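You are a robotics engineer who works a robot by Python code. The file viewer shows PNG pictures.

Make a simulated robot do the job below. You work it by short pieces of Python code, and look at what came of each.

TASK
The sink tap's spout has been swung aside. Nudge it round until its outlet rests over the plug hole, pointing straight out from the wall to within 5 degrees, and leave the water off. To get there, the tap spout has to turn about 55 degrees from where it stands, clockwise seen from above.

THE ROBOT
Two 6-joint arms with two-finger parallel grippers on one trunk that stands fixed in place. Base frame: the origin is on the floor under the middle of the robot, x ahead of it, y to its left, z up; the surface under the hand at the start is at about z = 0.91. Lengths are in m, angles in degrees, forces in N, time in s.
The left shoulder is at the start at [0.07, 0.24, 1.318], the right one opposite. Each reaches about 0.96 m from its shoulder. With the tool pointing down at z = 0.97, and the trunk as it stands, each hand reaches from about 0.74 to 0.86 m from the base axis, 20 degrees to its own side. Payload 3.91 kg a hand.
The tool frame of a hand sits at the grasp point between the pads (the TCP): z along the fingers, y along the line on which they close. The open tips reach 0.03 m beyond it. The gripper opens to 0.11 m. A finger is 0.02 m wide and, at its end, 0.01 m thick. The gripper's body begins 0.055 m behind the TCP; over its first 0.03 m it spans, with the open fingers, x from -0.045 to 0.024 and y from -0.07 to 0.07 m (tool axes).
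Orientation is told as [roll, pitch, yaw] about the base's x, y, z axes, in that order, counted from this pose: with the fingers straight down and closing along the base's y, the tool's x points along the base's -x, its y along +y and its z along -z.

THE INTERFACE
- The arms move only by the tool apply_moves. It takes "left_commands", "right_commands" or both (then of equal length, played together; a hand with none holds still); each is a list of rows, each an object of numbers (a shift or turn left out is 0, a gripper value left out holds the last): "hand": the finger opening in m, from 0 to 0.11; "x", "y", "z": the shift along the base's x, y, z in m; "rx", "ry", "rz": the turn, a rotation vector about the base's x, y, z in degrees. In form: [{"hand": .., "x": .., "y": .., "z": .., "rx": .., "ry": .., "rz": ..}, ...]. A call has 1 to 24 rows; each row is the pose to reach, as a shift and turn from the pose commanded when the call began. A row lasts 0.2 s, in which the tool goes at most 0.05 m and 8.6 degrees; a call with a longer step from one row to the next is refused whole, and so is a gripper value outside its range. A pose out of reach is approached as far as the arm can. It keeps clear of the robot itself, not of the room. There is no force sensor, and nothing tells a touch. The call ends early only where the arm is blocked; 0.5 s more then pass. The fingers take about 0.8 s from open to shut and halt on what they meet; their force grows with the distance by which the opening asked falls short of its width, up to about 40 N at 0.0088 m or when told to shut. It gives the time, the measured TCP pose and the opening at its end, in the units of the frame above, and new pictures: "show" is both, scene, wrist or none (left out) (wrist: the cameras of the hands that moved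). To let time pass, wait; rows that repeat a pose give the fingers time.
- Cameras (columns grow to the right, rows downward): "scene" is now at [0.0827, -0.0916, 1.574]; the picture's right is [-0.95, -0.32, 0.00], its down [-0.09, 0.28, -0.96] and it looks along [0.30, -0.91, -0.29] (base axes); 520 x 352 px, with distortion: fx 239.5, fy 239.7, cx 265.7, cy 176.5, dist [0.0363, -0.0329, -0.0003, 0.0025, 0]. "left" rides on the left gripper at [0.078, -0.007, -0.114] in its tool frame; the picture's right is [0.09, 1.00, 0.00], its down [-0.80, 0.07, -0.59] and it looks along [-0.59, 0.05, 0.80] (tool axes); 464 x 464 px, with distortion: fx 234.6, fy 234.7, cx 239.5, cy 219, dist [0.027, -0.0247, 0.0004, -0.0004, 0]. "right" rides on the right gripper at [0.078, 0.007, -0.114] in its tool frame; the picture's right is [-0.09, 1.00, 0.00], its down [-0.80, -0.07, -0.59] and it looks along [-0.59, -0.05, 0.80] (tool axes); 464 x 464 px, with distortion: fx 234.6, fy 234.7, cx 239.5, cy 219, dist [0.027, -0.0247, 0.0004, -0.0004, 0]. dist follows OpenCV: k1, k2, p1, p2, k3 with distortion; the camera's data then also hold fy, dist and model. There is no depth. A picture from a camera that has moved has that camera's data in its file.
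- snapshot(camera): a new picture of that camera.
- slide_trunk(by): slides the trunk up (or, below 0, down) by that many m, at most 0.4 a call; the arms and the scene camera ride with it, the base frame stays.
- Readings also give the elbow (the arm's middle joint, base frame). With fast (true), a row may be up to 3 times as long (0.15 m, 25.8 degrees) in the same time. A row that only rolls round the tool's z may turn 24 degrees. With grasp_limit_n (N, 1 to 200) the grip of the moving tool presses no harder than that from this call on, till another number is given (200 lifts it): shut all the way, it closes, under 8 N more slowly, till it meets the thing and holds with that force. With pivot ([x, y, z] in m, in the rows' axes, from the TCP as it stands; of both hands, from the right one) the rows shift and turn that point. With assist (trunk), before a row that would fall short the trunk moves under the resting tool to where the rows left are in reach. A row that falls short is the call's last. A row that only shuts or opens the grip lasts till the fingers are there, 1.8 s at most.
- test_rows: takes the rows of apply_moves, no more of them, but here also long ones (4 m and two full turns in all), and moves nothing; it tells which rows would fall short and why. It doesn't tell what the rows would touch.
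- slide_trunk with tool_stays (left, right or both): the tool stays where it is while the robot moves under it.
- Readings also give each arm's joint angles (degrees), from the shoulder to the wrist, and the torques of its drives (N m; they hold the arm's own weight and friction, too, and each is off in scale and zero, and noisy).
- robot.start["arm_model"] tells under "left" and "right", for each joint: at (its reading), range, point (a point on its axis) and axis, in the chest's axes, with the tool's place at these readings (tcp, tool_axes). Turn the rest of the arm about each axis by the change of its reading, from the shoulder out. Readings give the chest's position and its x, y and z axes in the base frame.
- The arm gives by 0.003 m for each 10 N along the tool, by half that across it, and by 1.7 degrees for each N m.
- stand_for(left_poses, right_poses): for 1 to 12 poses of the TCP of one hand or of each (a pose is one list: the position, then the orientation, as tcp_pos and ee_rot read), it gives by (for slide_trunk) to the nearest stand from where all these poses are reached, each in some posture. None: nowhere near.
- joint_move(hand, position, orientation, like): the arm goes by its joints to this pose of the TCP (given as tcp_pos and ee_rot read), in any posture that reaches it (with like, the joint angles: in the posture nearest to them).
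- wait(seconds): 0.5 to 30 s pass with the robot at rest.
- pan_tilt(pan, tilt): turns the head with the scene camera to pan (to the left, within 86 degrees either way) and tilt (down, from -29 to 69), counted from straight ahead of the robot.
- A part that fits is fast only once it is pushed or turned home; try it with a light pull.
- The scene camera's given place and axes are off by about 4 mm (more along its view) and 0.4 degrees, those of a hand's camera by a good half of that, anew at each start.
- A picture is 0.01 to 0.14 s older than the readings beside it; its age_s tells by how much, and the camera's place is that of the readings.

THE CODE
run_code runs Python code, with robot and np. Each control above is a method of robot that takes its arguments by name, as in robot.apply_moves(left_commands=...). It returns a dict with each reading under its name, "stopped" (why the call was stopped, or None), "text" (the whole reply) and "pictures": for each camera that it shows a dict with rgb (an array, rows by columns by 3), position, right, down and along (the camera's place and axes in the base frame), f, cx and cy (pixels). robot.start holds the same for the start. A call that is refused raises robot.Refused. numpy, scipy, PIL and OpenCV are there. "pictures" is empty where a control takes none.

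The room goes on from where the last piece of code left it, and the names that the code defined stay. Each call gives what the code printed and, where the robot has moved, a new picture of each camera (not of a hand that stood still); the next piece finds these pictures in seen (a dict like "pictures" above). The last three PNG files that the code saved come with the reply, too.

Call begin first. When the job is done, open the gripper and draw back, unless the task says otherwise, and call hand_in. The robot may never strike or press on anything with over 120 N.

Request:
begin()

```text
The code runs in /workdir/runs/start0.
clock: 0.0
left_tcp_pos: [0.4502, 0.3786, 1.2703]
left_ee_rot: [0.0, 0.0, 0.0]
left_opening: 0.1101
left_joint angles: [-10.6, 146.5, 0.0, 119.0, 139.3, -56.0, 18.7]
left_joint torques: [11.44, 10.04, 0.16, -5.02, -0.07, -0.01, 0.02]
left_elbow: [0.1525, 0.4675, 1.6503]
right_tcp_pos: [0.2843, -0.8807, 1.4492]
right_ee_rot: [0.1, 0.0, 0.0]
right_opening: 0.1101
right_joint angles: [0.1, 116.9, 0.0, 35.2, -73.7, 111.7, 128.4]
right_joint torques: [4.41, 28.35, 0.29, -1.27, -0.14, 0.21, -0.03]
right_elbow: [0.0902, -0.6038, 1.5027]
trunk travel left (down, up): [-0.813, 0.127]
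chest position: [0.0022, -0.0019, 1.3163]
chest axes: [[1.0, 0.0, -0.0017], [0.0, 1.0, 0.0012], [0.0017, -0.0012, 1.0]]
head pan, tilt: [-71.5, 16.9]
at 0 s; pictures: scene, right, left
```

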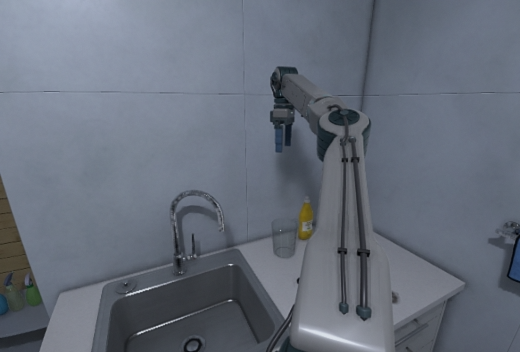

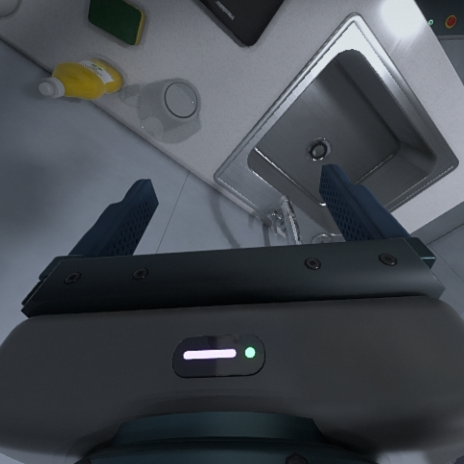

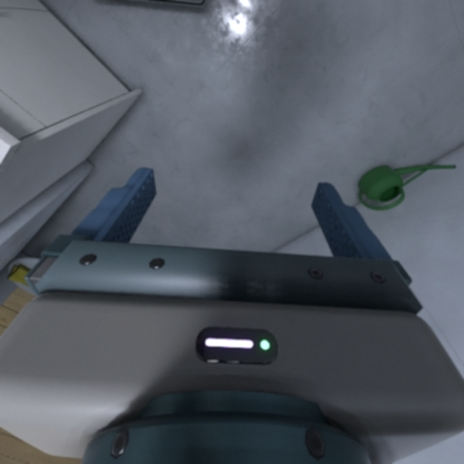

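```python
from PIL import Image
import cv2, json
print(robot.start.keys())
print(robot.start['arm_model'])
for k,p in robot.start['pictures'].items():
    print(k,{a:b for a,b in p.items() if a!='rgb'})
def save(p,name,box=None,s=2):
    im=Image.fromarray(p['rgb'])
    if box: im=im.crop(box)
    im=im.resize((int(im.width*s),int(im.height*s)),Image.BICUBIC)
    im.save(name)
P0=robot.start['pictures']
save(P0['scene'],'a.png',(80,160,340,352),4)
save(P0['right'],'b.png',(180,0,464,270),3.5)
```

```text
dict_keys(['stopped', 'text', 'clock', 'left_tcp_pos', 'left_ee_rot', 'left_opening', 'left_joint angles', 'left_joint torques', 'left_elbow', 'right_tcp_pos', 'right_ee_rot', 'right_opening', 'right_joint angles', 'right_joint torques', 'right_elbow', 'trunk travel left (down, up)', 'chest position', 'chest axes', 'head pan, tilt', 'pictures', 'arm_model'])
{'left': {'at': [-10.58, 146.5, 0.0, 118.98, 139.26, -55.96, 18.74], 'range': [[-66.0, 170.0], [-23.0, 147.0], [0.0, 0.0], [2.0, 144.0], [-164.0, 164.0], [-115.0, 115.0], [-172.0, 172.0]], 'point': [[0.0677, 0.1674, 0.0006], [0.0677, 0.2416, 0.0005], [0.0864, 0.3096, 0.1013], [0.1496, 0.4683, 0.3328], [0.2524, 0.4471, 0.2813], [0.445, 0.3815, 0.1452], [0.4452, 0.3813, 0.0902]], 'axis': [[0.0, -1.0, 0.0012], [0.9833, -0.0002, -0.1819], [0.0, 0.0, 0.0], [-0.1004, 0.8332, -0.5438], [-0.7868, 0.2681, 0.556], [-0.3215, -0.9469, 0.0017], [-0.0037, 0.0031, 1.0]], 'slides': [False, False, False, False, False, False, False], 'tcp': [0.4457, 0.3809, -0.0448], 'tool_axes': [[-1.0, 0.0001, -0.0037], [0.0001, 1.0, -0.0031], [0.0037, -0.0031, -1.0]]}, 'right': {'at': [0.07, 116.92, 0.0, 35.23, -73.7, 111.67, 128.38], 'range': [[-66.0, 170.0], [-23.0, 147.0], [0.0, 0.0], [2.0, 144.0], [-164.0, 164.0], [-115.0, 115.0], [-172.0, 172.0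]], 'point': [[0.0677, -0.1642, 0.001], [0.0677, -0.2384, 0.0011], [0.0675, -0.348, 0.0569], [0.0872, -0.6037, 0.1873], [0.1371, -0.6978, 0.2354], [0.2781, -0.876, 0.3265], [0.2783, -0.8761, 0.2715]], 'axis': [[0.0, -1.0, 0.0012], [-1.0, 0.0, -0.0029], [0.0, 0.0, 0.0], [-0.0026, 0.4539, 0.891], [0.5758, -0.7278, 0.3724], [0.784, 0.6208, 0.0011], [0.003, -0.002, -1.0]], 'slides': [False, False, False, False, False, False, False], 'tcp': [0.2787, -0.8764, 0.1365], 'tool_axes': [[-1.0, 0.0, -0.003], [0.0, 1.0, -0.002], [0.003, -0.002, -1.0]]}}
scene {'position': array([ 0.0827, -0.0916,  1.574 ]), 'right': array([-0.9483, -0.3175,  0.0013]), 'down': array([-0.094 ,  0.2769, -0.9563]), 'along': array([ 0.3033, -0.9069, -0.2924]), 'f': 239.5, 'cx': 265.7, 'cy': 176.5, 'fy': 239.7, 'dist': array([ 0.0363, -0.0329, -0.0003,  0.0025,  0.    ]), 'model': 'radial', 'age_s': 0.026}
right {'position': array([ 0.2057, -0.8719,  1.5634]), 'right': array([ 8.760e-02,  9.961e-01, -1.000e-04]), 'down': array([ 0.8016, -0.0705,  0.5936]), 'along': array([ 0.5914, -0.0522, -0.8047]), 'f': 234.6, 'cx': 239.5, 'cy': 219.0, 'fy': 234.7, 'dist': array([ 0.027 , -0.0247,  0.0004, -0.0004,  0.    ]), 'model': 'radial', 'age_s': 0.02}
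left {'position': array([0.3725, 0.3698, 1.3845]), 'right': array([-8.790e-02,  9.961e-01,  9.000e-04]), 'down': array([0.8008, 0.0701, 0.5947]), 'along': array([ 0.5924,  0.053 , -0.8039]), 'f': 234.6, 'cx': 239.5, 'cy': 219.0, 'fy': 234.7, 'dist': array([ 0.027 , -0.0247,  0.0004, -0.0004,  0.    ]), 'model': 'radial', 'age_s': 0.047}
at 0 s; pictures: a.png, b.png
```

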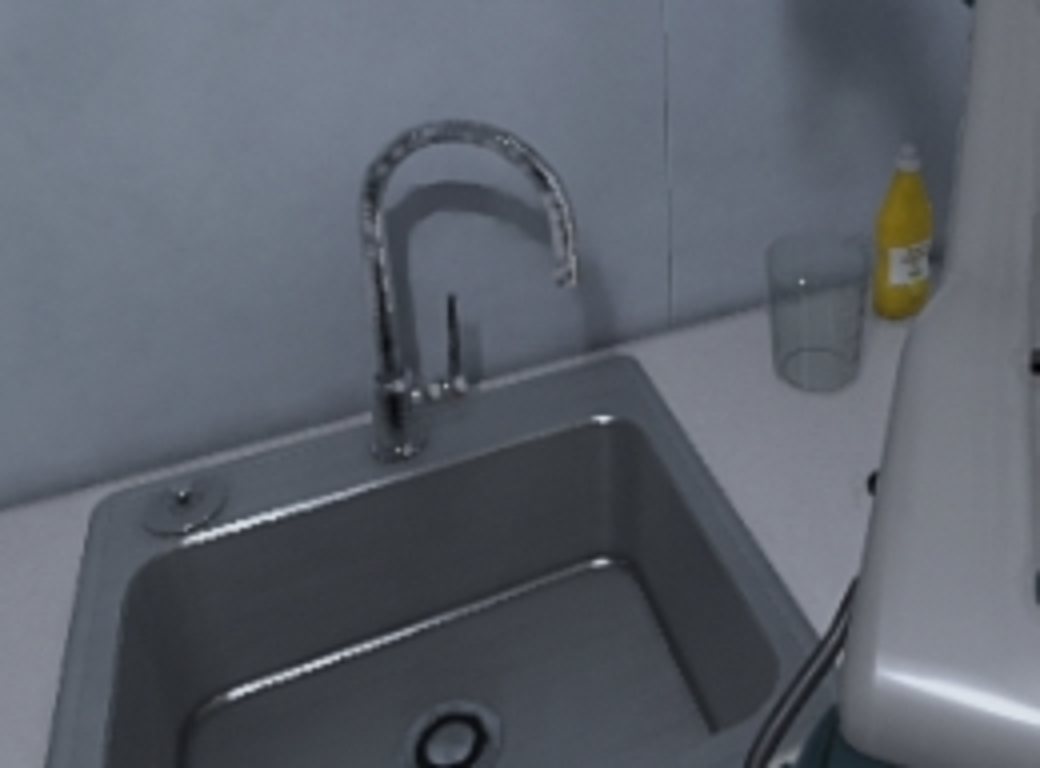

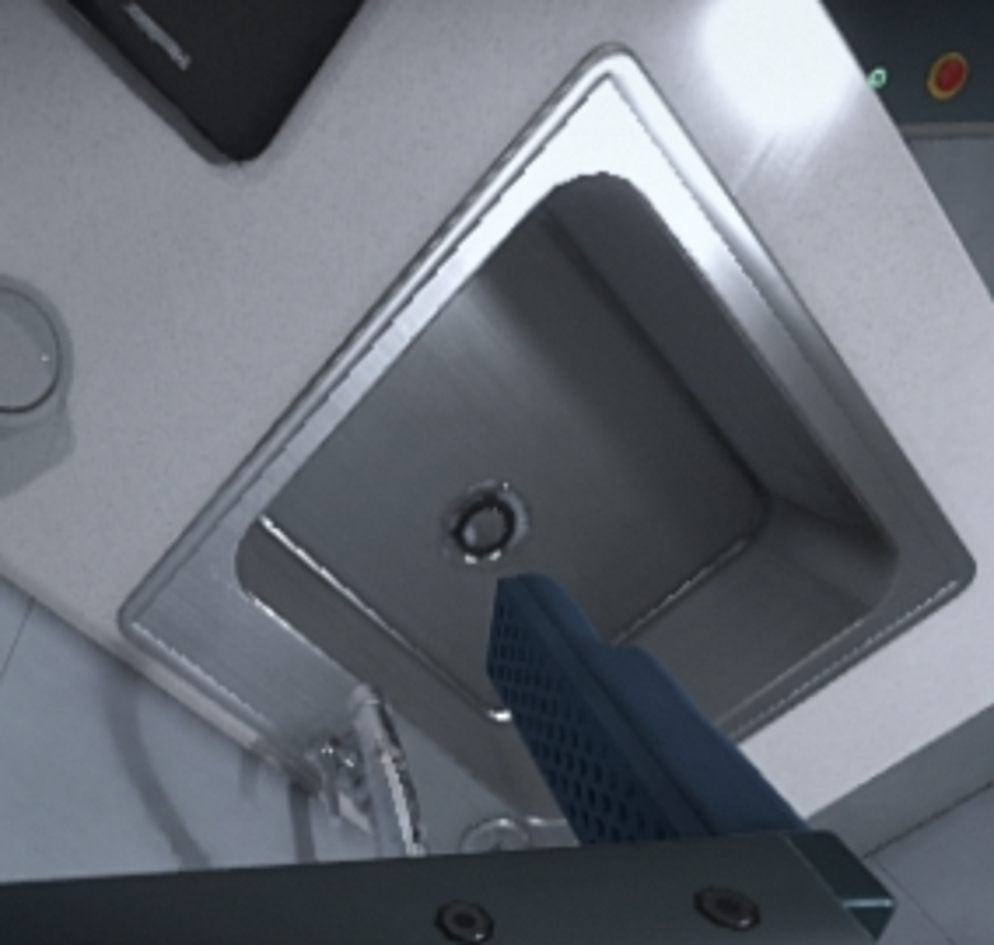

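```python
def ray(p,uv):
    K=np.array([[p['f'],0,p['cx']],[0,p['fy'],p['cy']],[0,0,1]])
    n=cv2.undistortPoints(np.array([[uv]],float),K,np.array(p['dist'],float))[0,0]
    d=n[0]*p['right']+n[1]*p['down']+p['along']
    return np.array(p['position']),d/np.linalg.norm(d)
def onz(p,uv,z):
    o,d=ray(p,uv); return o+d*(z-o[2])/d[2]
def proj(p,X):
    X=np.atleast_2d(X)-p['position']
    c=np.stack([X@p['right'],X@p['down'],X@p['along']],1)
    K=np.array([[p['f'],0,p['cx']],[0,p['fy'],p['cy']],[0,0,1]])
    return cv2.projectPoints(c,np.zeros(3),np.zeros(3),K,np.array(p['dist'],float))[0][:,0]
def tri(*obs):
    A=np.zeros((3,3));b=np.zeros(3)
    for p,uv in obs:
        o,d=ray(p,uv);M=np.eye(3)-np.outer(d,d);A+=M;b+=M@o
    X=np.linalg.solve(A,b)
    return X,[np.round(proj(p,X)[0]-uv,1) for p,uv in obs]
np.set_printoptions(precision=4,suppress=True)
S=P0['scene'];R=P0['right']
s=lambda x,y:(80+x/4-.375,160+y/4-.375)
r=lambda x,y:(180+x/3.5-.36,y/3.5-.36)
print('drain',tri((S,s(450,742)),(R,r(485,524))))
print('corner',tri((S,s(632,353)),(R,r(118,622))))
print('outlet',tri((S,s(566,285)),(R,r(370,695))))
print('base',onz(S,s(398,450),0.915))
for n,uv in dict(c1=r(612,42),c2=r(977,575),c3=r(118,622)).items(): print(n,onz(R,uv,0.912))
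for n,uv in dict(c3=s(632,353),c4=s(95,497),w1=s(0,512),w2=s(760,308)).items(): print(n,onz(S,uv,0.912))
o=robot.pan_tilt(pan=-55,tilt=35)
S1=o['pictures']['scene']
save(S1,'a.png',None,2)
```

```text
drain (array([ 0.5299, -0.6201,  0.7498]), [array([1.3, 0.7]), array([0.2, 1.6])])
corner (array([ 0.5159, -0.9775,  0.9248]), [array([0.3, 0.2]), array([0.1, 0.6])])
outlet (array([ 0.4896, -0.7938,  1.117 ]), [array([0.7, 0.5]), array([0.3, 1.5])])
base [ 0.6782 -0.7608  0.915 ]
c1 [ 0.1696 -0.6276  0.912 ]
c2 [ 0.5406 -0.2556  0.912 ]
c3 [ 0.5204 -0.9797  0.912 ]
c3 [ 0.5264 -0.9957  0.912 ]
c4 [ 0.9127 -0.6154  0.912 ]
w1 [ 0.9792 -0.5709  0.912 ]
w2 [ 0.4119 -1.1407  0.912 ]
at 1 s; pictures: scene, a.png
```

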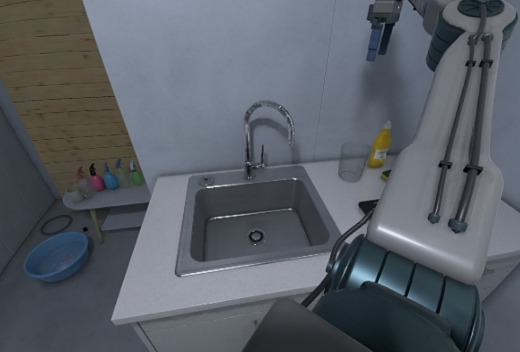

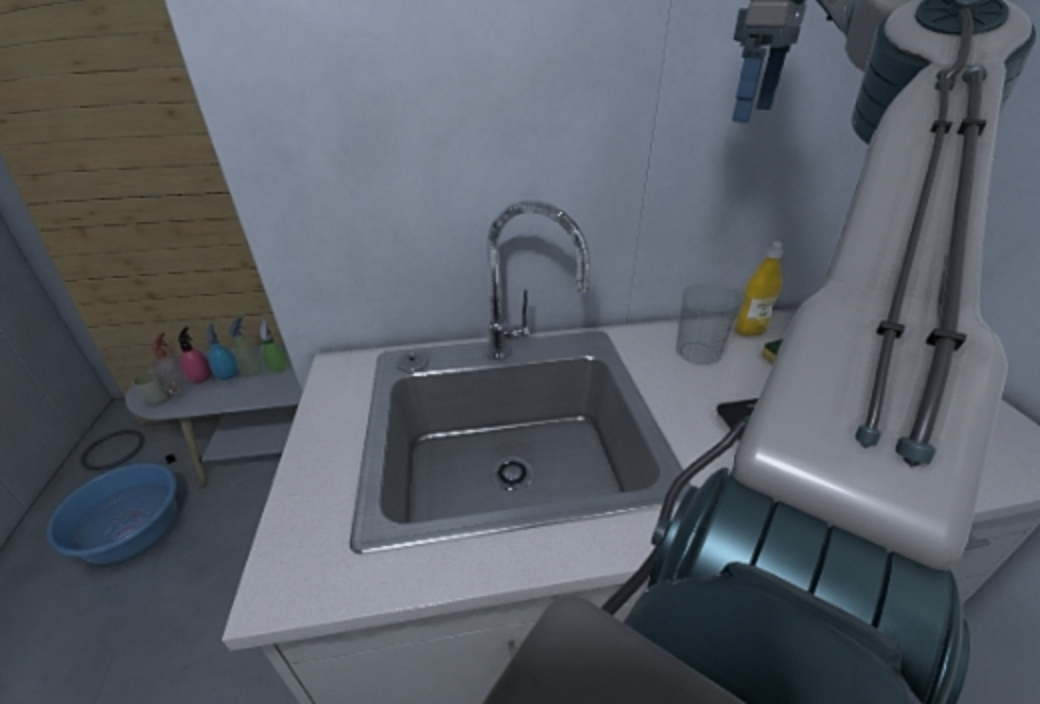

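```python
from scipy.spatial.transform import Rotation as Rot
def onplane(p,uv,P,n):
    o,d=ray(p,uv); return o+d*((P-o)@n)/(d@n)
B=np.array([0.678,-0.761,0.915]); h=np.radians(190); n=np.array([-np.sin(h),np.cos(h),0])
for uv in [s(455,120),s(566,285),s(560,210),s(372,210),s(395,380),s(450,293)]:
    X=onplane(S,uv,B,n); print(X,np.linalg.norm((X-B)[:2]))
def state(o):
    print({k:o[k] for k in ['clock','right_tcp_pos','right_ee_rot','right_opening','right_joint angles','right_joint torques','right_elbow','chest position','stopped']})
state(o)
print(robot.test_rows(right_commands=[dict(x=0.2,y=0.25,z=0.0,rz=-45)])['text'])
print(robot.test_rows(right_commands=[dict(x=0.25,y=0.2,z=-0.05,rz=-45)])['text'])
```

```text
[ 0.586  -0.7772  1.2767] 0.09341195929820122
[ 0.4926 -0.7937  1.1187] 0.18825516917604299
[ 0.4941 -0.7934  1.1949] 0.18671605957951376
[ 0.6753 -0.7615  1.182 ] 0.0026990931546619205
[ 0.6726 -0.7619  0.9978] 0.0054451726332871144
[ 0.6066 -0.7736  1.1004] 0.07245245869140166
{'clock': 1.2, 'right_tcp_pos': [0.2843, -0.8808, 1.4495], 'right_ee_rot': [0.2, 0.1, 0.0], 'right_opening': 0.1101, 'right_joint angles': [-0.2, 117.0, 0.0, 35.0, -73.5, 111.7, 128.2], 'right_joint torques': [4.52, 27.46, 0.64, -1.12, -0.17, 0.18, -0.17], 'right_elbow': [0.0914, -0.6039, 1.5034], 'chest position': [0.0022, -0.0019, 1.3163], 'stopped': None}
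right hand would fall short: row 1 (row 1: joint 6 at its end (1 is at the shoulder); short by 0.178 m and 25.0 degrees; another posture of the arm reaches the last pose; with assist the robot looks for a place from which the rows are in reach)
right hand would fall short: row 1 (row 1: joint 6 at its end (1 is at the shoulder); short by 0.161 m and 22.0 degrees; another posture of the arm reaches the last pose; with assist the robot looks for a place from which the rows are in reach)
at 1 s; pictures: scene
```

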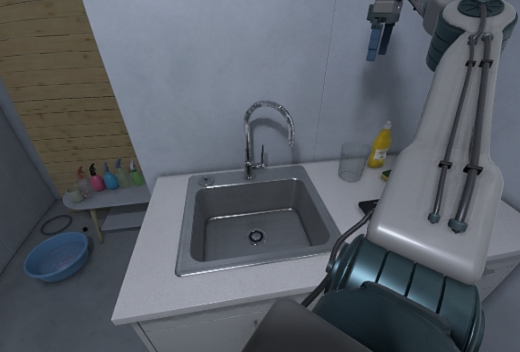

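```python
from scipy.optimize import least_squares
AM=robot.start['arm_model']['right']
R0=np.diag([-1.,1,-1])
def eeR(rpy): return Rot.from_euler('xyz',rpy,degrees=True).as_matrix()@R0
def toRPY(Rm): return Rot.from_matrix(Rm@R0.T).as_euler('xyz',degrees=True)
CH=np.array(o['chest position']);CA=np.array(o['chest axes']).T
def fk(q,ch=None):
    ch=CH if ch is None else ch
    Rm=np.eye(3);t=np.zeros(3);pts=[]
    for i in range(7):
        a=np.array(AM['axis'][i]);p=np.array(AM['point'][i])
        pts.append(ch+CA@(Rm@p+t))
        if np.linalg.norm(a)<.5: continue
        Ri=Rot.from_rotvec(a/np.linalg.norm(a)*np.radians(q[i]-AM['at'][i])).as_matrix()
        t=t+Rm@(p-Ri@p);Rm=Rm@Ri
    return ch+CA@(Rm@np.array(AM['tcp'])+t),CA@Rm@np.array(AM['tool_axes']).T,np.array(pts)
idx=[0,1,3,4,5,6]
lo=np.array([AM['range'][i][0] for i in idx]);hi=np.array([AM['range'][i][1] for i in idx])
def ik(P,Rm,q0,ch=None):
    def full(x):
        q=np.zeros(7);q[idx]=x;return q
    def f(x):
        p,Rr,_=fk(full(x),ch);return np.r_[p-P,0.3*Rot.from_matrix(Rr@Rm.T).as_rotvec()]
    r_=least_squares(f,np.clip(np.array(q0)[idx],lo+.1,hi-.1),bounds=(lo,hi))
    return full(r_.x),np.linalg.norm(r_.fun)
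q0=o['right_joint angles']
print(fk(q0))
def toolR(yaw,tilt):
    # fingers lean from straight down toward heading yaw by tilt
    return Rot.from_euler('z',yaw,degrees=True).as_matrix()@Rot.from_euler('y',-tilt,degrees=True).as_matrix()@R0
for P,yaw,tilt in [((0.45,-0.65,1.42),-45,20),((0.45,-0.65,1.42),-45,35),((0.5,-0.7,1.42),-45,20),((0.55,-0.7,1.45),-45,10),((0.40,-0.6,1.3),-45,45),((0.49,-0.82,1.16),-30,60),((0.53,-0.65,1.16),-45,60),((0.49,-0.82,1.16),-30,45),((0.53,-0.65,1.16),-45,45),((0.49,-0.82,1.16),-10,45),((0.49,-0.82,1.16),10,45)]:
    q,e=ik(np.array(P),toolR(yaw,tilt),q0);print(P,yaw,tilt,q.round(0),round(e,4),fk(q)[2][3].round(2),toRPY(toolR(yaw,tilt)).round(1))
```

```text
(array([ 0.2813, -0.8785,  1.4515]), array([[-1.    , -0.0009,  0.0006],
       [-0.0009,  1.    ,  0.0002],
       [-0.0006,  0.0002, -1.    ]]), array([[ 0.0699, -0.1661,  1.317 ],
       [ 0.0699, -0.2403,  1.317 ],
       [ 0.0701, -0.3499,  1.3728],
       [ 0.0906, -0.6056,  1.5031],
       [ 0.1404, -0.6998,  1.551 ],
       [ 0.2812, -0.8785,  1.6415],
       [ 0.2812, -0.8785,  1.5865]]))
(0.45, -0.65, 1.42) -45 20 [-22. 132.   0.  42. -41.  94. 172.] 0.175 [ 0.19 -0.54  1.57] [  0. -20. -45.]
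(0.45, -0.65, 1.42) -45 35 [ -9. 127.   0.  55. -48.  79. 172.] 0.2013 [ 0.13 -0.57  1.56] [  0. -35. -45.]
(0.5, -0.7, 1.42) -45 20 [-53. 138.   0.   2. -25. 107. 172.] 0.1228 [ 0.32 -0.52  1.48] [  0. -20. -45.]
(0.55, -0.7, 1.45) -45 10 [-54. 141.   0.   2. -25. 111. 172.] 0.0709 [ 0.34 -0.5   1.49] [  0. -10. -45.]
(0.4, -0.6, 1.3) -45 45 [  6. 107.   0.  72. -68.  72. 172.] 0.2857 [ 0.08 -0.63  1.44] [ -0. -45. -45.]
(0.49, -0.82, 1.16) -30 60 [-18.  94.   0.  66. -69.  17. 172.] 0.094 [ 0.1  -0.65  1.33] [ -0. -60. -30.]
(0.53, -0.65, 1.16) -45 60 [-10.  90.   0. 113.  25. -67.  87.] 0.0097 [ 0.09 -0.65  1.31] [ -0. -60. -45.]
(0.49, -0.82, 1.16) -30 45 [-16.  97.   0.  63. -67.  38. 172.] 0.0766 [ 0.1  -0.65  1.36] [ -0. -45. -30.]
(0.53, -0.65, 1.16) -45 45 [-44. 117.   0.  77. -26.   5. 172.] 0.1891 [ 0.21 -0.61  1.43] [ -0. -45. -45.]
(0.49, -0.82, 1.16) -10 45 [ -3.  90.   0.  64. -72.  49. 157.] 0.0495 [ 0.09 -0.65  1.32] [  0. -45. -10.]
(0.49, -0.82, 1.16) 10 45 [ -4.  90.   0.  57. -52.  59. 125.] 0.0261 [ 0.09 -0.65  1.32] [  0. -45.  10.]
at 1 s; pictures: none, as the robot has not moved
```

```python
rng=np.random.default_rng(0)
def allik(P,Rm,n=14,ch=None):
    sols=[]
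    for k in range(n):
        q=np.zeros(7);q[idx]=lo+(hi-lo)*rng.random(6)
        q[0]=rng.uniform(-50,60);q[1]=rng.uniform(50,140)
        q,e=ik(np.array(P),Rm,q,ch)
        if e<1e-3 and not any(np.abs(q-s_).max()<3 for s_ in sols): sols.append(q)
    return sols
import time
t=time.time()
for P,yaw,tilt in [((0.45,-0.65,1.42),-45,20),((0.45,-0.65,1.42),0,20),((0.5,-0.75,1.42),0,0),((0.5,-0.75,1.42),45,0),((0.49,-0.82,1.16),-20,70),((0.53,-0.65,1.16),-45,70),((0.49,-0.82,1.16),10,45),((0.53,-0.65,1.16),-45,45),((0.52,-0.80,1.24),10,0),((0.56,-0.66,1.24),-45,0)]:
    print(P,yaw,tilt)
    for q in allik(P,toolR(yaw,tilt),10): print('    ',q.round(0),fk(q)[2][3].round(2))
print(time.time()-t)
```

```text
(0.45, -0.65, 1.42) -45 20
     [  11.  121.    0.   91.  -74.   86. -135.] [ 0.05 -0.59  1.53]
     [ 11. 121.   0.  91. 106. -86.  45.] [ 0.05 -0.59  1.53]
(0.45, -0.65, 1.42) 0 20
     [ 15. 115.   0.  87. 115. -87.  -3.] [ 0.04 -0.61  1.49]
(0.5, -0.75, 1.42) 0 0
     [-26. 132.   0.  44. 137. -97. -33.] [ 0.21 -0.55  1.55]
     [-26. 132.   0.  44. -43.  97. 147.] [ 0.21 -0.55  1.55]
(0.5, -0.75, 1.42) 45 0
     [-26. 132.   0.  44. -43.  97. 102.] [ 0.21 -0.55  1.55]
     [-26. 132.   0.  44. 137. -97. -78.] [ 0.21 -0.55  1.55]
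(0.49, -0.82, 1.16) -20 70
(0.53, -0.65, 1.16) -45 70
(0.49, -0.82, 1.16) 10 45
(0.53, -0.65, 1.16) -45 45
(0.52, -0.8, 1.24) 10 0
     [-42. 124.   0.  45. -39.  80. 134.] [ 0.24 -0.58  1.48]
(0.56, -0.66, 1.24) -45 0
     [ -33.  131.    0.   70.  -42.   71. -151.] [ 0.23 -0.55  1.53]
     [-33. 131.   0.  70. 138. -71.  29.] [ 0.23 -0.55  1.53]
15.308734893798828
at 1 s; pictures: none, as the robot has not moved
```

```python
cur=dict(P=np.array([0.2843,-0.8807,1.4492]),R=eeR([0.1,0,0]))
def rows_to(P,Rm,step=0.035,ang=7,hand=None):
    d=np.array(P)-cur['P'];rv=Rot.from_matrix(Rm@cur['R'].T).as_rotvec(degrees=True)
    n=int(max(1,np.ceil(np.linalg.norm(d)/step),np.ceil(np.linalg.norm(rv)/ang)))
    rows=[]
    for i in range(1,n+1):
        f=i/n;r_=dict(zip(['x','y','z','rx','ry','rz'],map(float,np.r_[d*f,rv*f])))
        if hand is not None:r_['hand']=hand
        rows.append(r_)
    return rows
def go(P,Rm,step=0.035,ang=7,hand=None,show='both'):
    rows=rows_to(P,Rm,step,ang,hand)
    t=robot.test_rows(right_commands=rows)['text']
    if 'fall short' in t and 'would fall short' in t:
        print('NOT MOVED',t);return None
    o=robot.apply_moves(right_commands=rows,show=show)
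    cur['P']=np.array(P,float);cur['R']=Rm
    state(o);return o
print(robot.test_rows(right_commands=rows_to((0.47,-0.78,1.44),toolR(45,0)))['text'])
o=go((0.47,-0.78,1.44),toolR(45,0))
if o:
    V1=o['pictures']['right'];S2=o['pictures']['scene'];save(V1,'a.png',(0,0,464,280),2.5)
```

```text
every row is in reach
{'clock': 4.1, 'right_tcp_pos': [0.4676, -0.7778, 1.4407], 'right_ee_rot': [-0.2, 0.2, 45.3], 'right_opening': 0.1101, 'right_joint angles': [-23.1, 129.8, 0.0, 40.4, -46.2, 100.9, 98.2], 'right_joint torques': [12.55, 21.69, 0.76, -5.16, -0.21, 0.15, -0.04], 'right_elbow': [0.194, -0.5547, 1.5523], 'chest position': [0.0024, -0.0016, 1.3164], 'stopped': None}
at 4 s; pictures: scene, right, a.png
```

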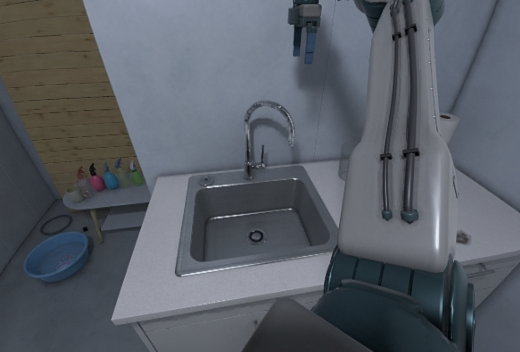

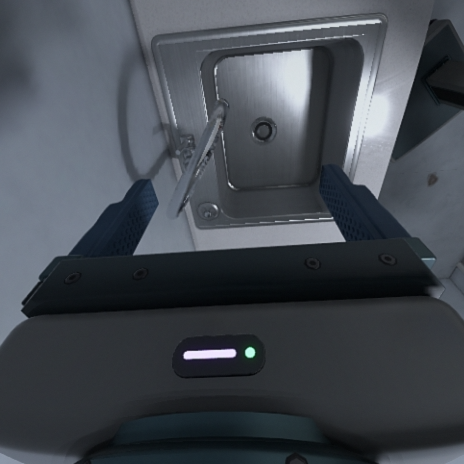

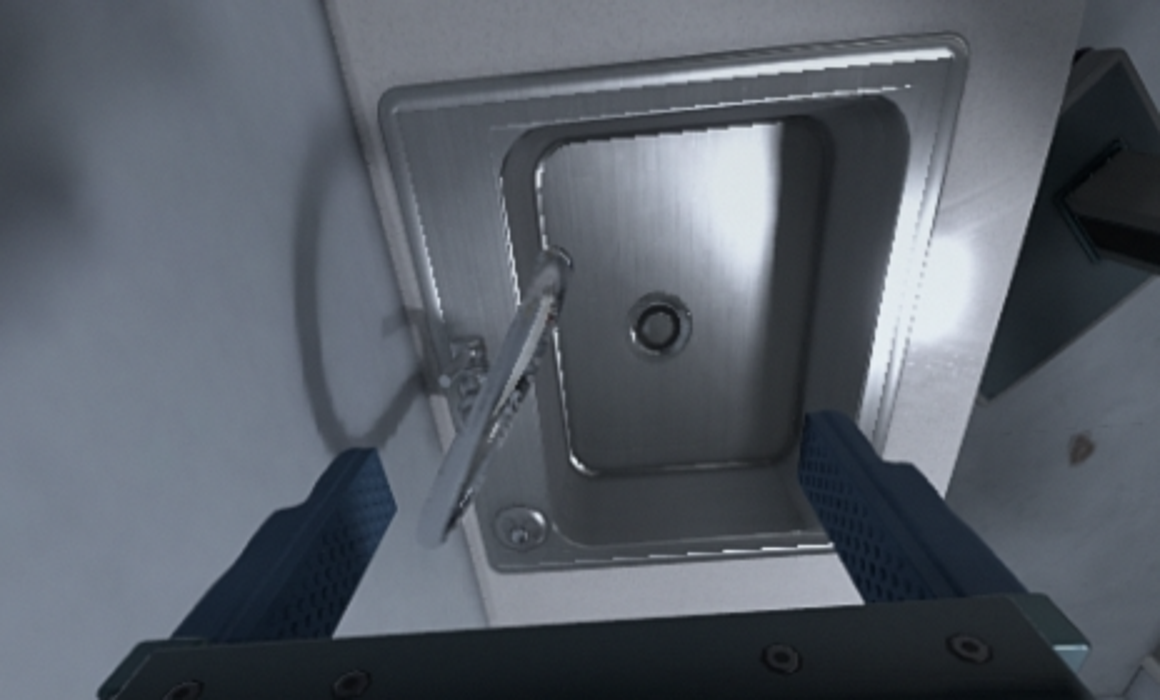

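```python
o=go((0.52,-0.66,1.42),toolR(10,8))
if o:
    V2=o['pictures']['right'];S3=o['pictures']['scene'];save(V2,'a.png',(0,0,464,280),2.5)
U=np.array([1,1,0])/2**.5; N=np.array([-1,1,0])/2**.5
def rect(p,z,name,c=(0.56,-0.64),half=0.4,res=0.001):
    n=int(2*half/res);g=(np.arange(n)-n/2)*res
    a,b=np.meshgrid(g,g)
    X=np.array([c[0],c[1],z])+(-a[...,None])*U+b[...,None]*N
    uv=proj(p,X.reshape(-1,3)).reshape(n,n,2).astype(np.float32)
    im=cv2.remap(p['rgb'],uv[...,0],uv[...,1],cv2.INTER_CUBIC)
    if name: Image.fromarray(im).save(name)
    return im
rect(V1,0.912,'b.png');rect(S2,0.912,'c.png');
```

```text
{'clock': 5.9, 'right_tcp_pos': [0.5175, -0.657, 1.4235], 'right_ee_rot': [0.1, -8.1, 9.9], 'right_opening': 0.1101, 'right_joint angles': [-12.0, 131.8, 0.0, 67.9, -43.3, 85.6, 153.7], 'right_joint torques': [11.53, 20.27, 0.95, -5.3, -0.06, 0.06, -0.15], 'right_elbow': [0.1455, -0.5472, 1.5804], 'chest position': [0.0019, -0.001, 1.3172], 'stopped': None}
at 6 s; pictures: scene, right, a.png, b.png, c.png
```

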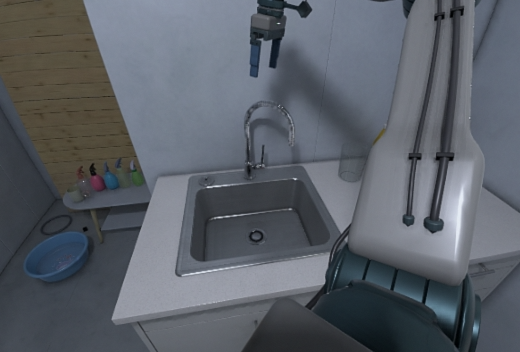

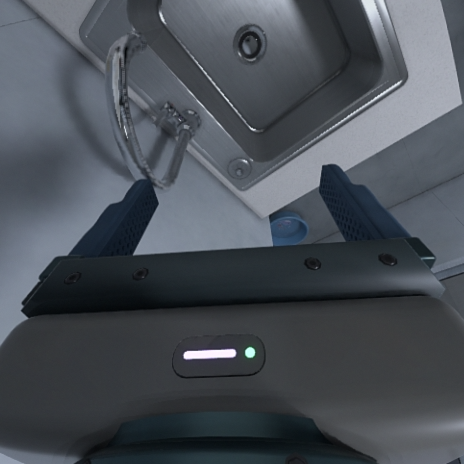

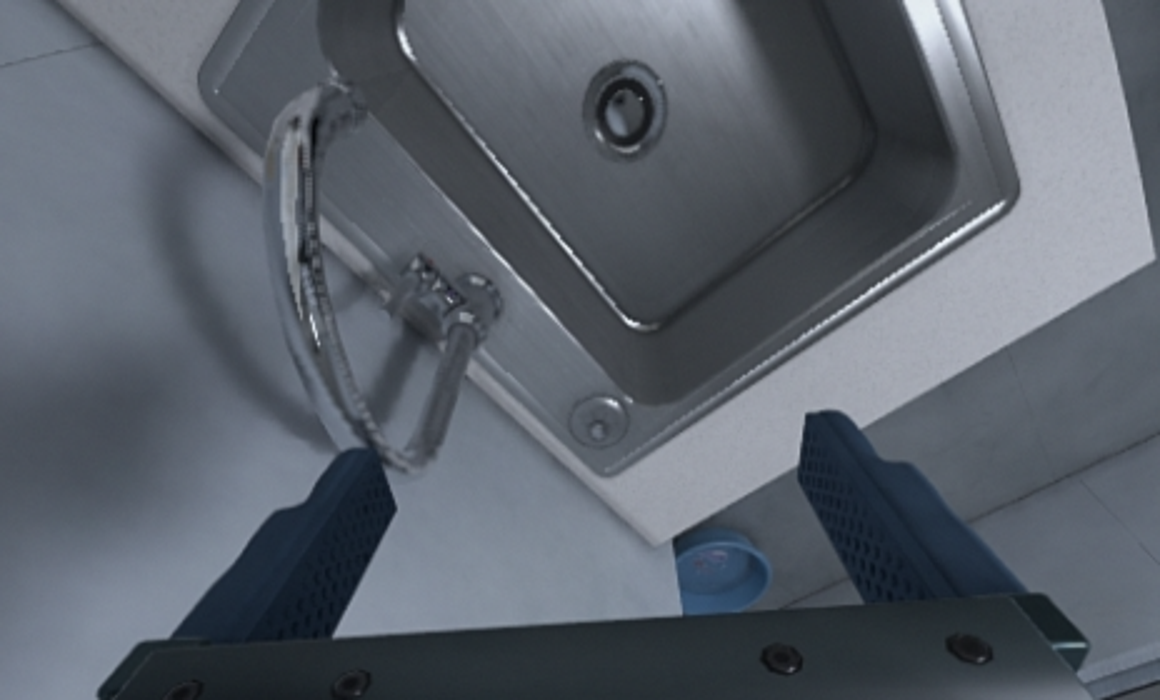

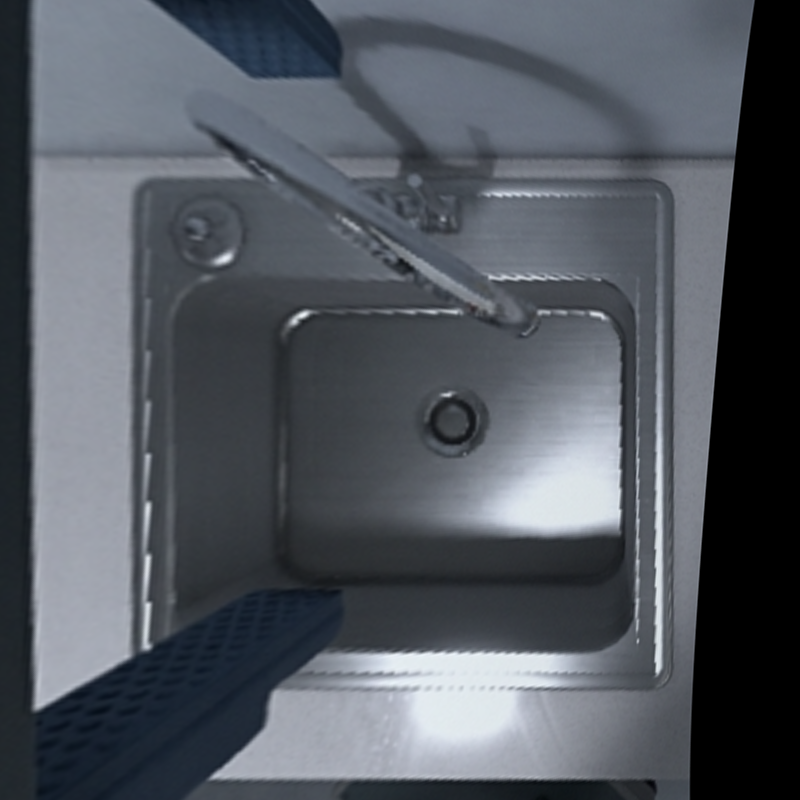

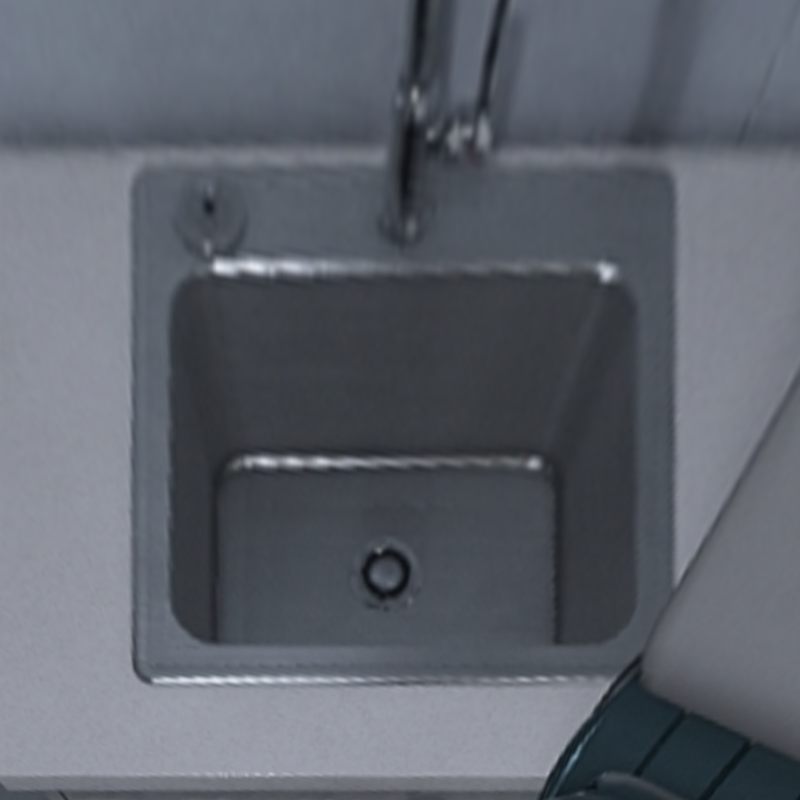

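```python
v=lambda x,y:(x/2.5-.3,y/2.5-.3)
print('drain',tri((V1,v(659,325)),(V2,v(626,109)),(R,r(485,524))))
print('base',onz(V2,v(476,298),0.918))
def curve(m,hd,n=60):
    bx,by,Rr,zc,zo=m
    e=np.array([np.cos(np.radians(hd)),np.sin(np.radians(hd)),0]);Z=np.array([0,0,1.]);b=np.array([bx,by,0])
    pts=[b+Z*z for z in np.linspace(0.92,zc,n)]
    pts+=[b+e*Rr*(1-np.cos(a))+Z*(zc+Rr*np.sin(a)) for a in np.linspace(0,np.pi,2*n)]
    pts+=[b+e*2*Rr+Z*z for z in np.linspace(zc,zo,n//2)]
    return np.array(pts)
def over(p,m,hd,name,box,sc=4,extra=()):
    im=Image.fromarray(p['rgb']).crop(box);im=np.array(im.resize((im.width*sc,im.height*sc),Image.BICUBIC))
    for u in proj(p,curve(m,hd,20)):
        cv2.circle(im,(int((u[0]-box[0]+.5)*sc),int((u[1]-box[1]+.5)*sc)),1,(255,0,0),-1)
    for X in extra:
        u=proj(p,X)[0];cv2.circle(im,(int((u[0]-box[0]+.5)*sc),int((u[1]-box[1]+.5)*sc)),3,(0,255,0),-1)
    Image.fromarray(im).save(name)
m=[0.68,-0.764,0.094,1.175,1.118]
over(V1,m,190,'a.png',(140,80,290,240),6)
over(V2,m,190,'b.png',(80,10,230,210),5)
over(S3,m,190,'c.png',(220,85,320,195),8)
```

```text
drain (array([ 0.531 , -0.6165,  0.732 ]), [array([ 0.5, -0.2]), array([-0.2,  0.7]), array([-0.2,  0. ])])
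base [ 0.6719 -0.7614  0.918 ]
at 6 s; pictures: a.png, b.png, c.png
```

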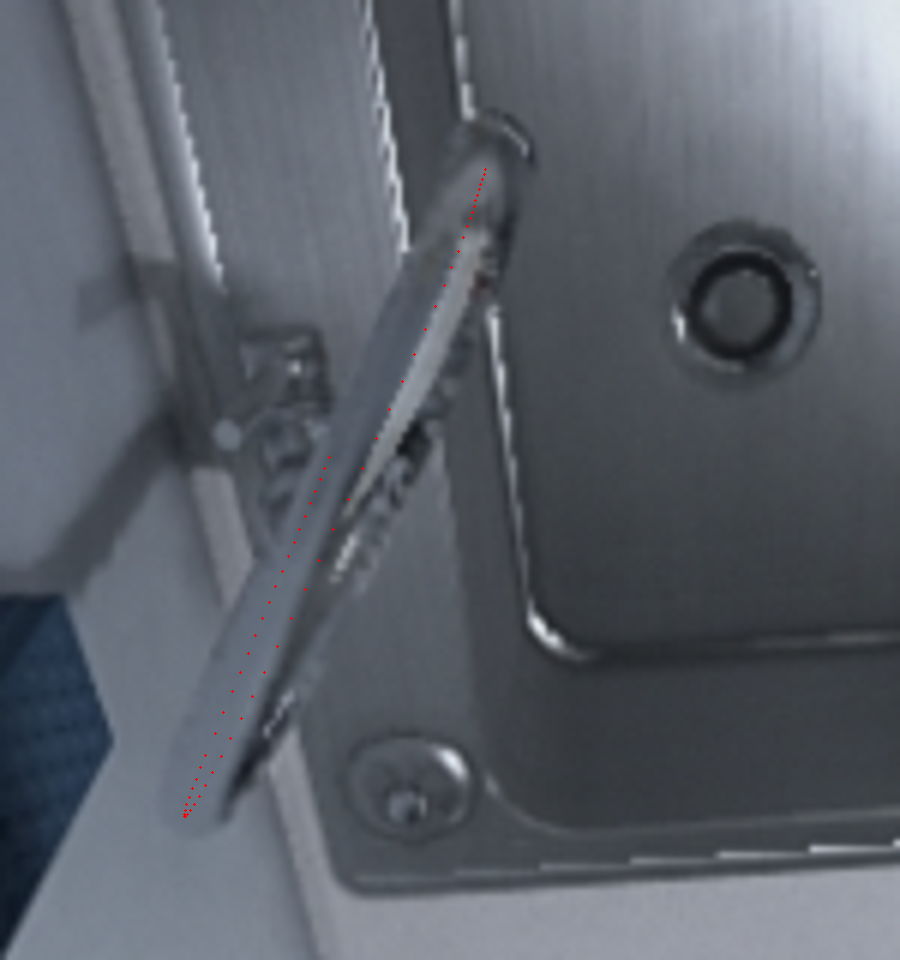

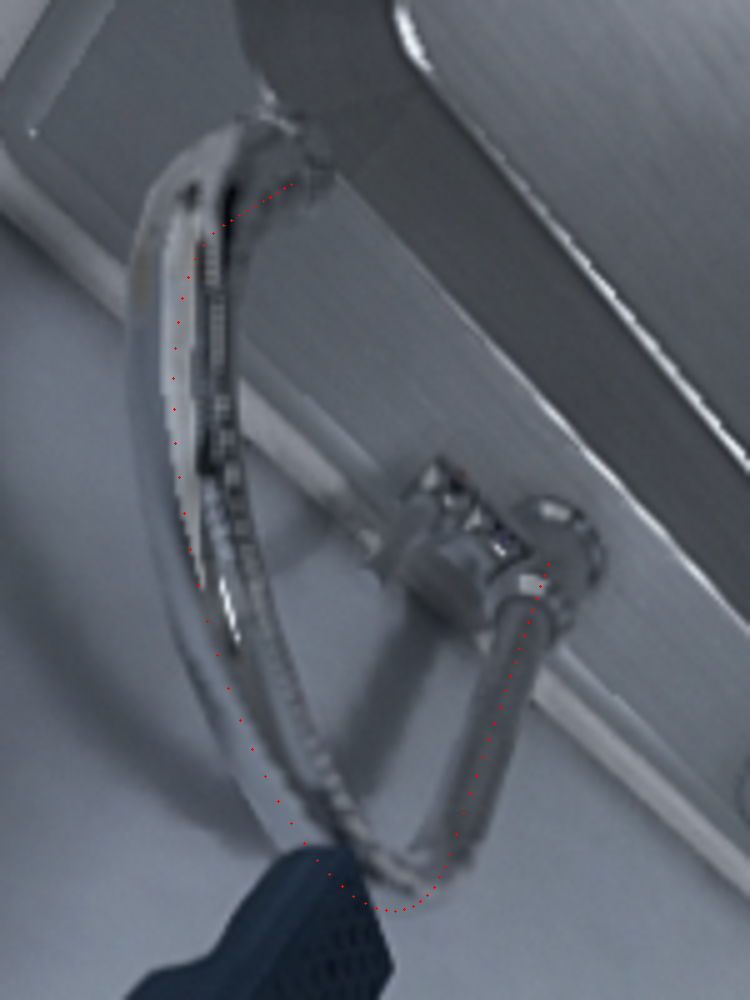

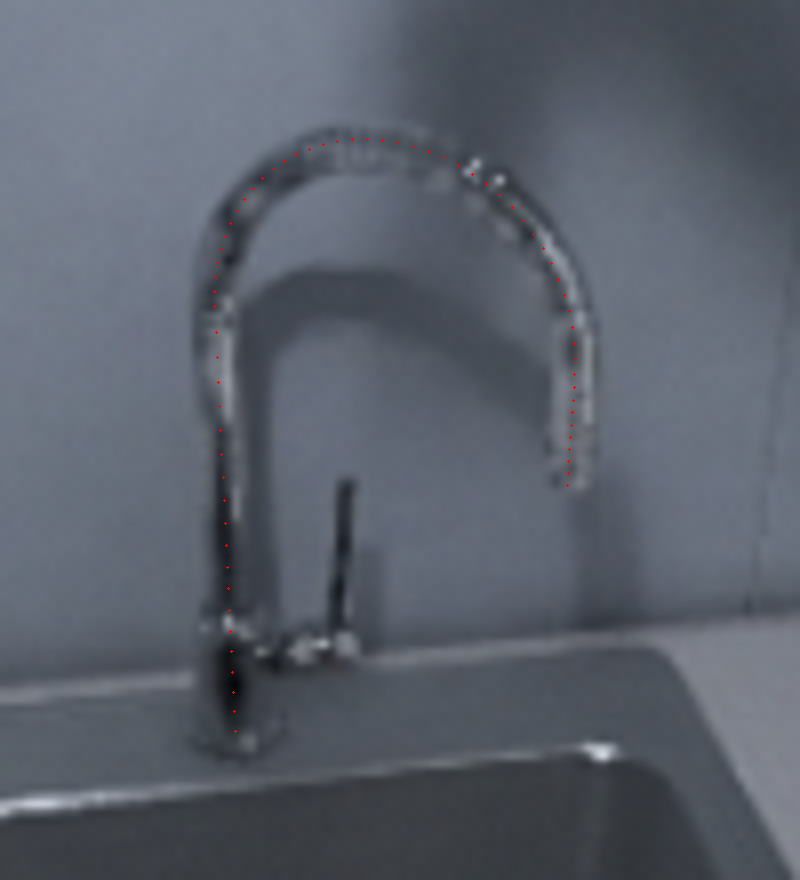

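```python
def px(box,sc,pts): return np.array([(box[0]+x/sc-.5,box[1]+y/sc-.5) for x,y in pts])
obs0=[(V1,px((140,80),6,[(492,155),(455,260),(408,370),(358,470),(305,570),(250,680),(200,800)])),
(V2,px((80,10),5,[(285,160),(185,280),(183,380),(198,500),(228,620),(272,740),(330,835),(405,882),(455,830),(488,730),(522,625),(555,548)])),
(S3,px((220,85),8,[(238,730),(228,560),(216,340),(232,225),(290,167),(365,148),(450,170),(530,228),(572,320),(573,420)]))]
ends=[(V1,px((140,80),6,[(495,150)])[0]),(V2,px((80,10),5,[(288,158)])[0]),(S3,px((220,85),8,[(571,478)])[0])]
def dcurve(p,c,pts):
    u=proj(p,c);a=u[:-1];d=u[1:]-a;L=(d**2).sum(1)+1e-9
    out=[]
    for q in pts:
        t=np.clip(((q-a)*d).sum(1)/L,0,1);e=q-(a+t[:,None]*d);out.append(np.linalg.norm(e,axis=1).min())
    return np.array(out)
def f(x):
    c=curve(x[:5],x[5]);return np.concatenate([dcurve(p,c,pts) for p,pts in obs0]+[proj(p,c[-1])[0]-u for p,u in ends])
r_=least_squares(f,m+[190],x_scale=[.01]*5+[1]);print(r_.x,r_.fun.round(1))
m=list(r_.x[:5]);hd0=r_.x[5]
D=np.array([0.531,-0.6165]);print('drain heading',np.degrees(np.arctan2(*(D-m[:2])[::-1])),np.linalg.norm(D-m[:2]))
over(V1,m,hd0,'a.png',(140,80,290,240),6)
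over(V2,m,hd0,'b.png',(80,10,230,210),5)
q=o['right_joint angles']
for hd in [205,190,170,150,130]:
    e=np.array([np.cos(np.radians(hd)),np.sin(np.radians(hd)),0]);P=np.array([m[0],m[1],1.25])+0.17*e
    q,er=ik(P,toolR(hd-90,0),q);print(hd,P,q.round(0),round(er,4),fk(q)[2][3].round(2))
```

```text
[  0.6755  -0.7626   0.0944   1.1672   1.1177 190.5722] [ 0.4  0.3  0.3  1.   2.   0.8  1.2  0.5  0.3  0.8  0.9  0.9  0.3  0.3
  0.6  0.5  0.7  1.   1.8  0.2  0.5  0.7  1.5  1.5  1.3  0.6  0.7  0.4
  1.1 -0.   0.6 -0.5  0.8  0.7  1.3]
drain heading 134.69325097974382 0.20548734589538614
205 [ 0.5214 -0.8344  1.25  ] [-53. 126.   0.  28. -29.  86.  20.] 0.0 [ 0.28 -0.57  1.45]
190 [ 0.5081 -0.7921  1.25  ] [-36. 123.   0.  50. -44.  80.  47.] 0.0 [ 0.22 -0.58  1.49]
170 [ 0.5081 -0.7331  1.25  ] [-26. 122.   0.  65. -51.  78.  79.] 0.0 [ 0.18 -0.59  1.5 ]
150 [ 0.5283 -0.6776  1.25  ] [-26. 126.   0.  72. -49.  75. 105.] 0.0 [ 0.19 -0.57  1.52]
130 [ 0.5662 -0.6323  1.25  ] [-32. 133.   0.  73. -41.  71. 127.] 0.0 [ 0.23 -0.54  1.54]
at 6 s; pictures: a.png, b.png
```

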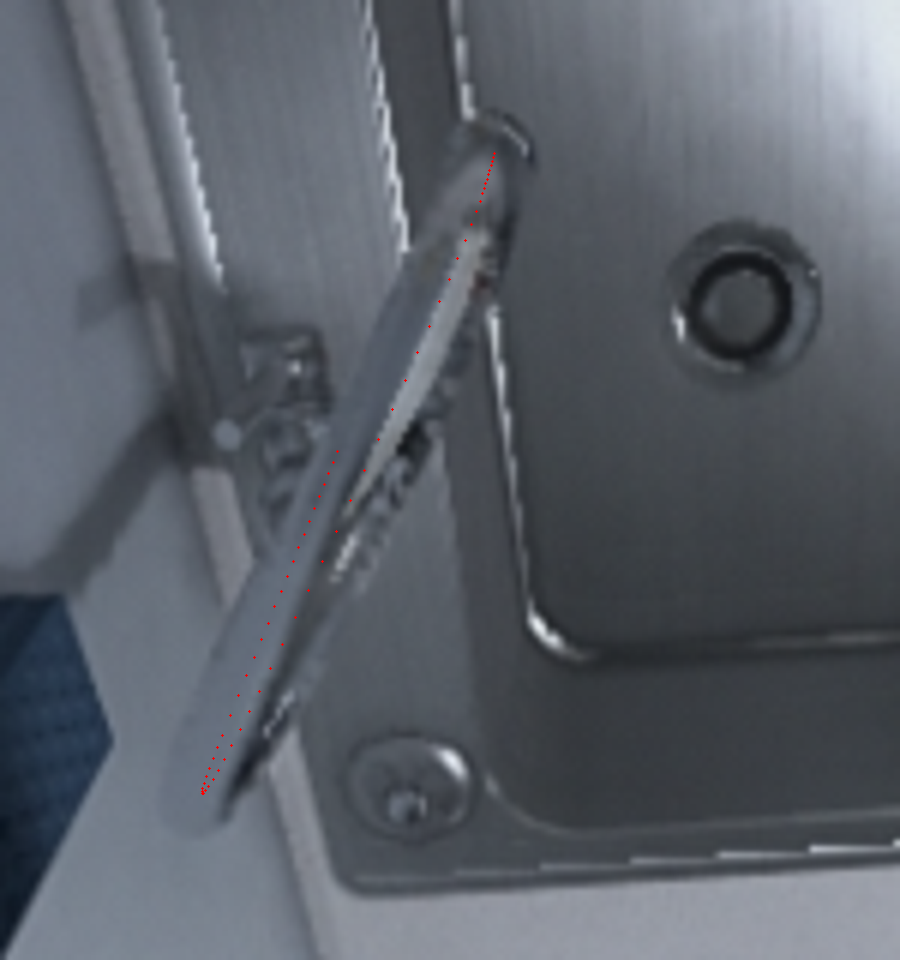

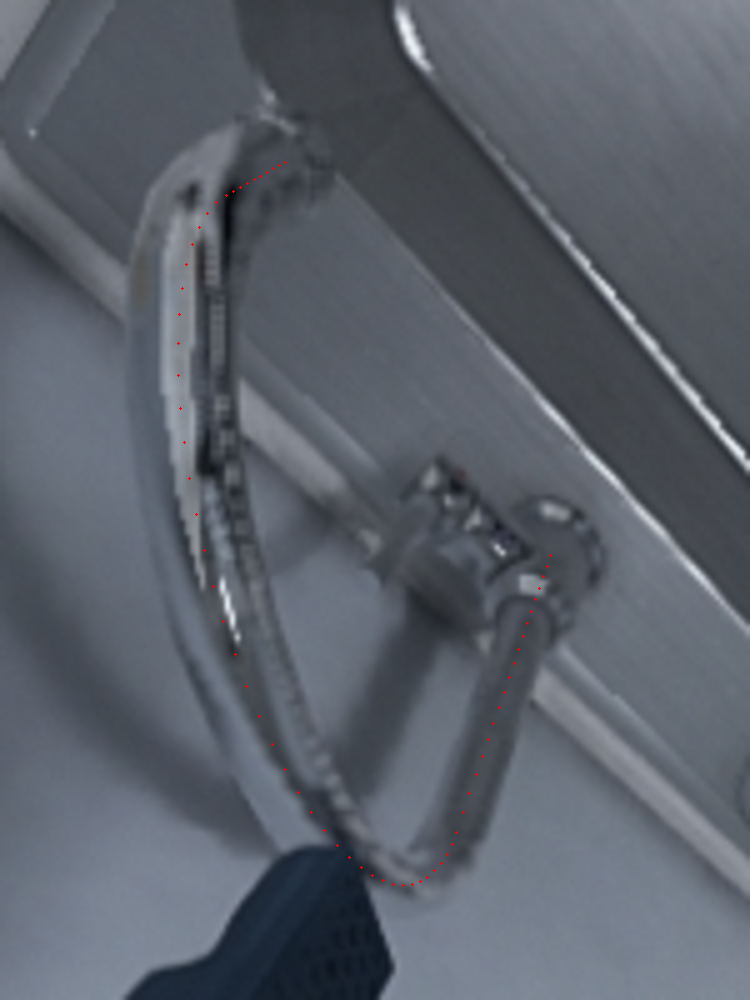

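```python
AX=np.array([m[0],m[1],0])
def E(h): return np.array([np.cos(np.radians(h)),np.sin(np.radians(h)),0])
def spot(hd,off,z,r=0.152): return AX+r*E(hd)+off*E(hd+90)+[0,0,z]
Ps=spot(190.6,0.045,1.245);print(Ps,'wall dist',(Ps-AX)@N+0.075)
o=go((0.50,-0.77,1.40),toolR(55,0),hand=0.0,show='none')
o=go(spot(190.6,0.045,1.335),toolR(72,0),step=0.02,ang=5)
if o:
    save(o['pictures']['scene'],'a.png',(200,0,400,200),4)
```

```text
[ 0.5344 -0.8348  1.245 ] wall dist 0.12374487709806725
{'clock': 8.0, 'right_tcp_pos': [0.4971, -0.7684, 1.4031], 'right_ee_rot': [0.0, -0.3, 55.0], 'right_opening': 0.0, 'right_joint angles': [-27.0, 129.8, 0.0, 43.1, -43.2, 96.1, 90.8], 'right_joint torques': [12.59, 22.03, 0.93, -4.79, -0.37, 0.01, -0.05], 'right_elbow': [0.2081, -0.5538, 1.5425], 'chest position': [0.0024, -0.0016, 1.3173], 'stopped': None}
NOT MOVED right hand would fall short: row 5 (row 5: joint 3 at its end (1 is at the shoulder); short by 0.011 m and 1.0 degrees; the last pose is in reach with the trunk moved by 0.05 m; with assist the robot looks for a place from which the rows are in reach)
at 8 s; pictures: scene, right
```

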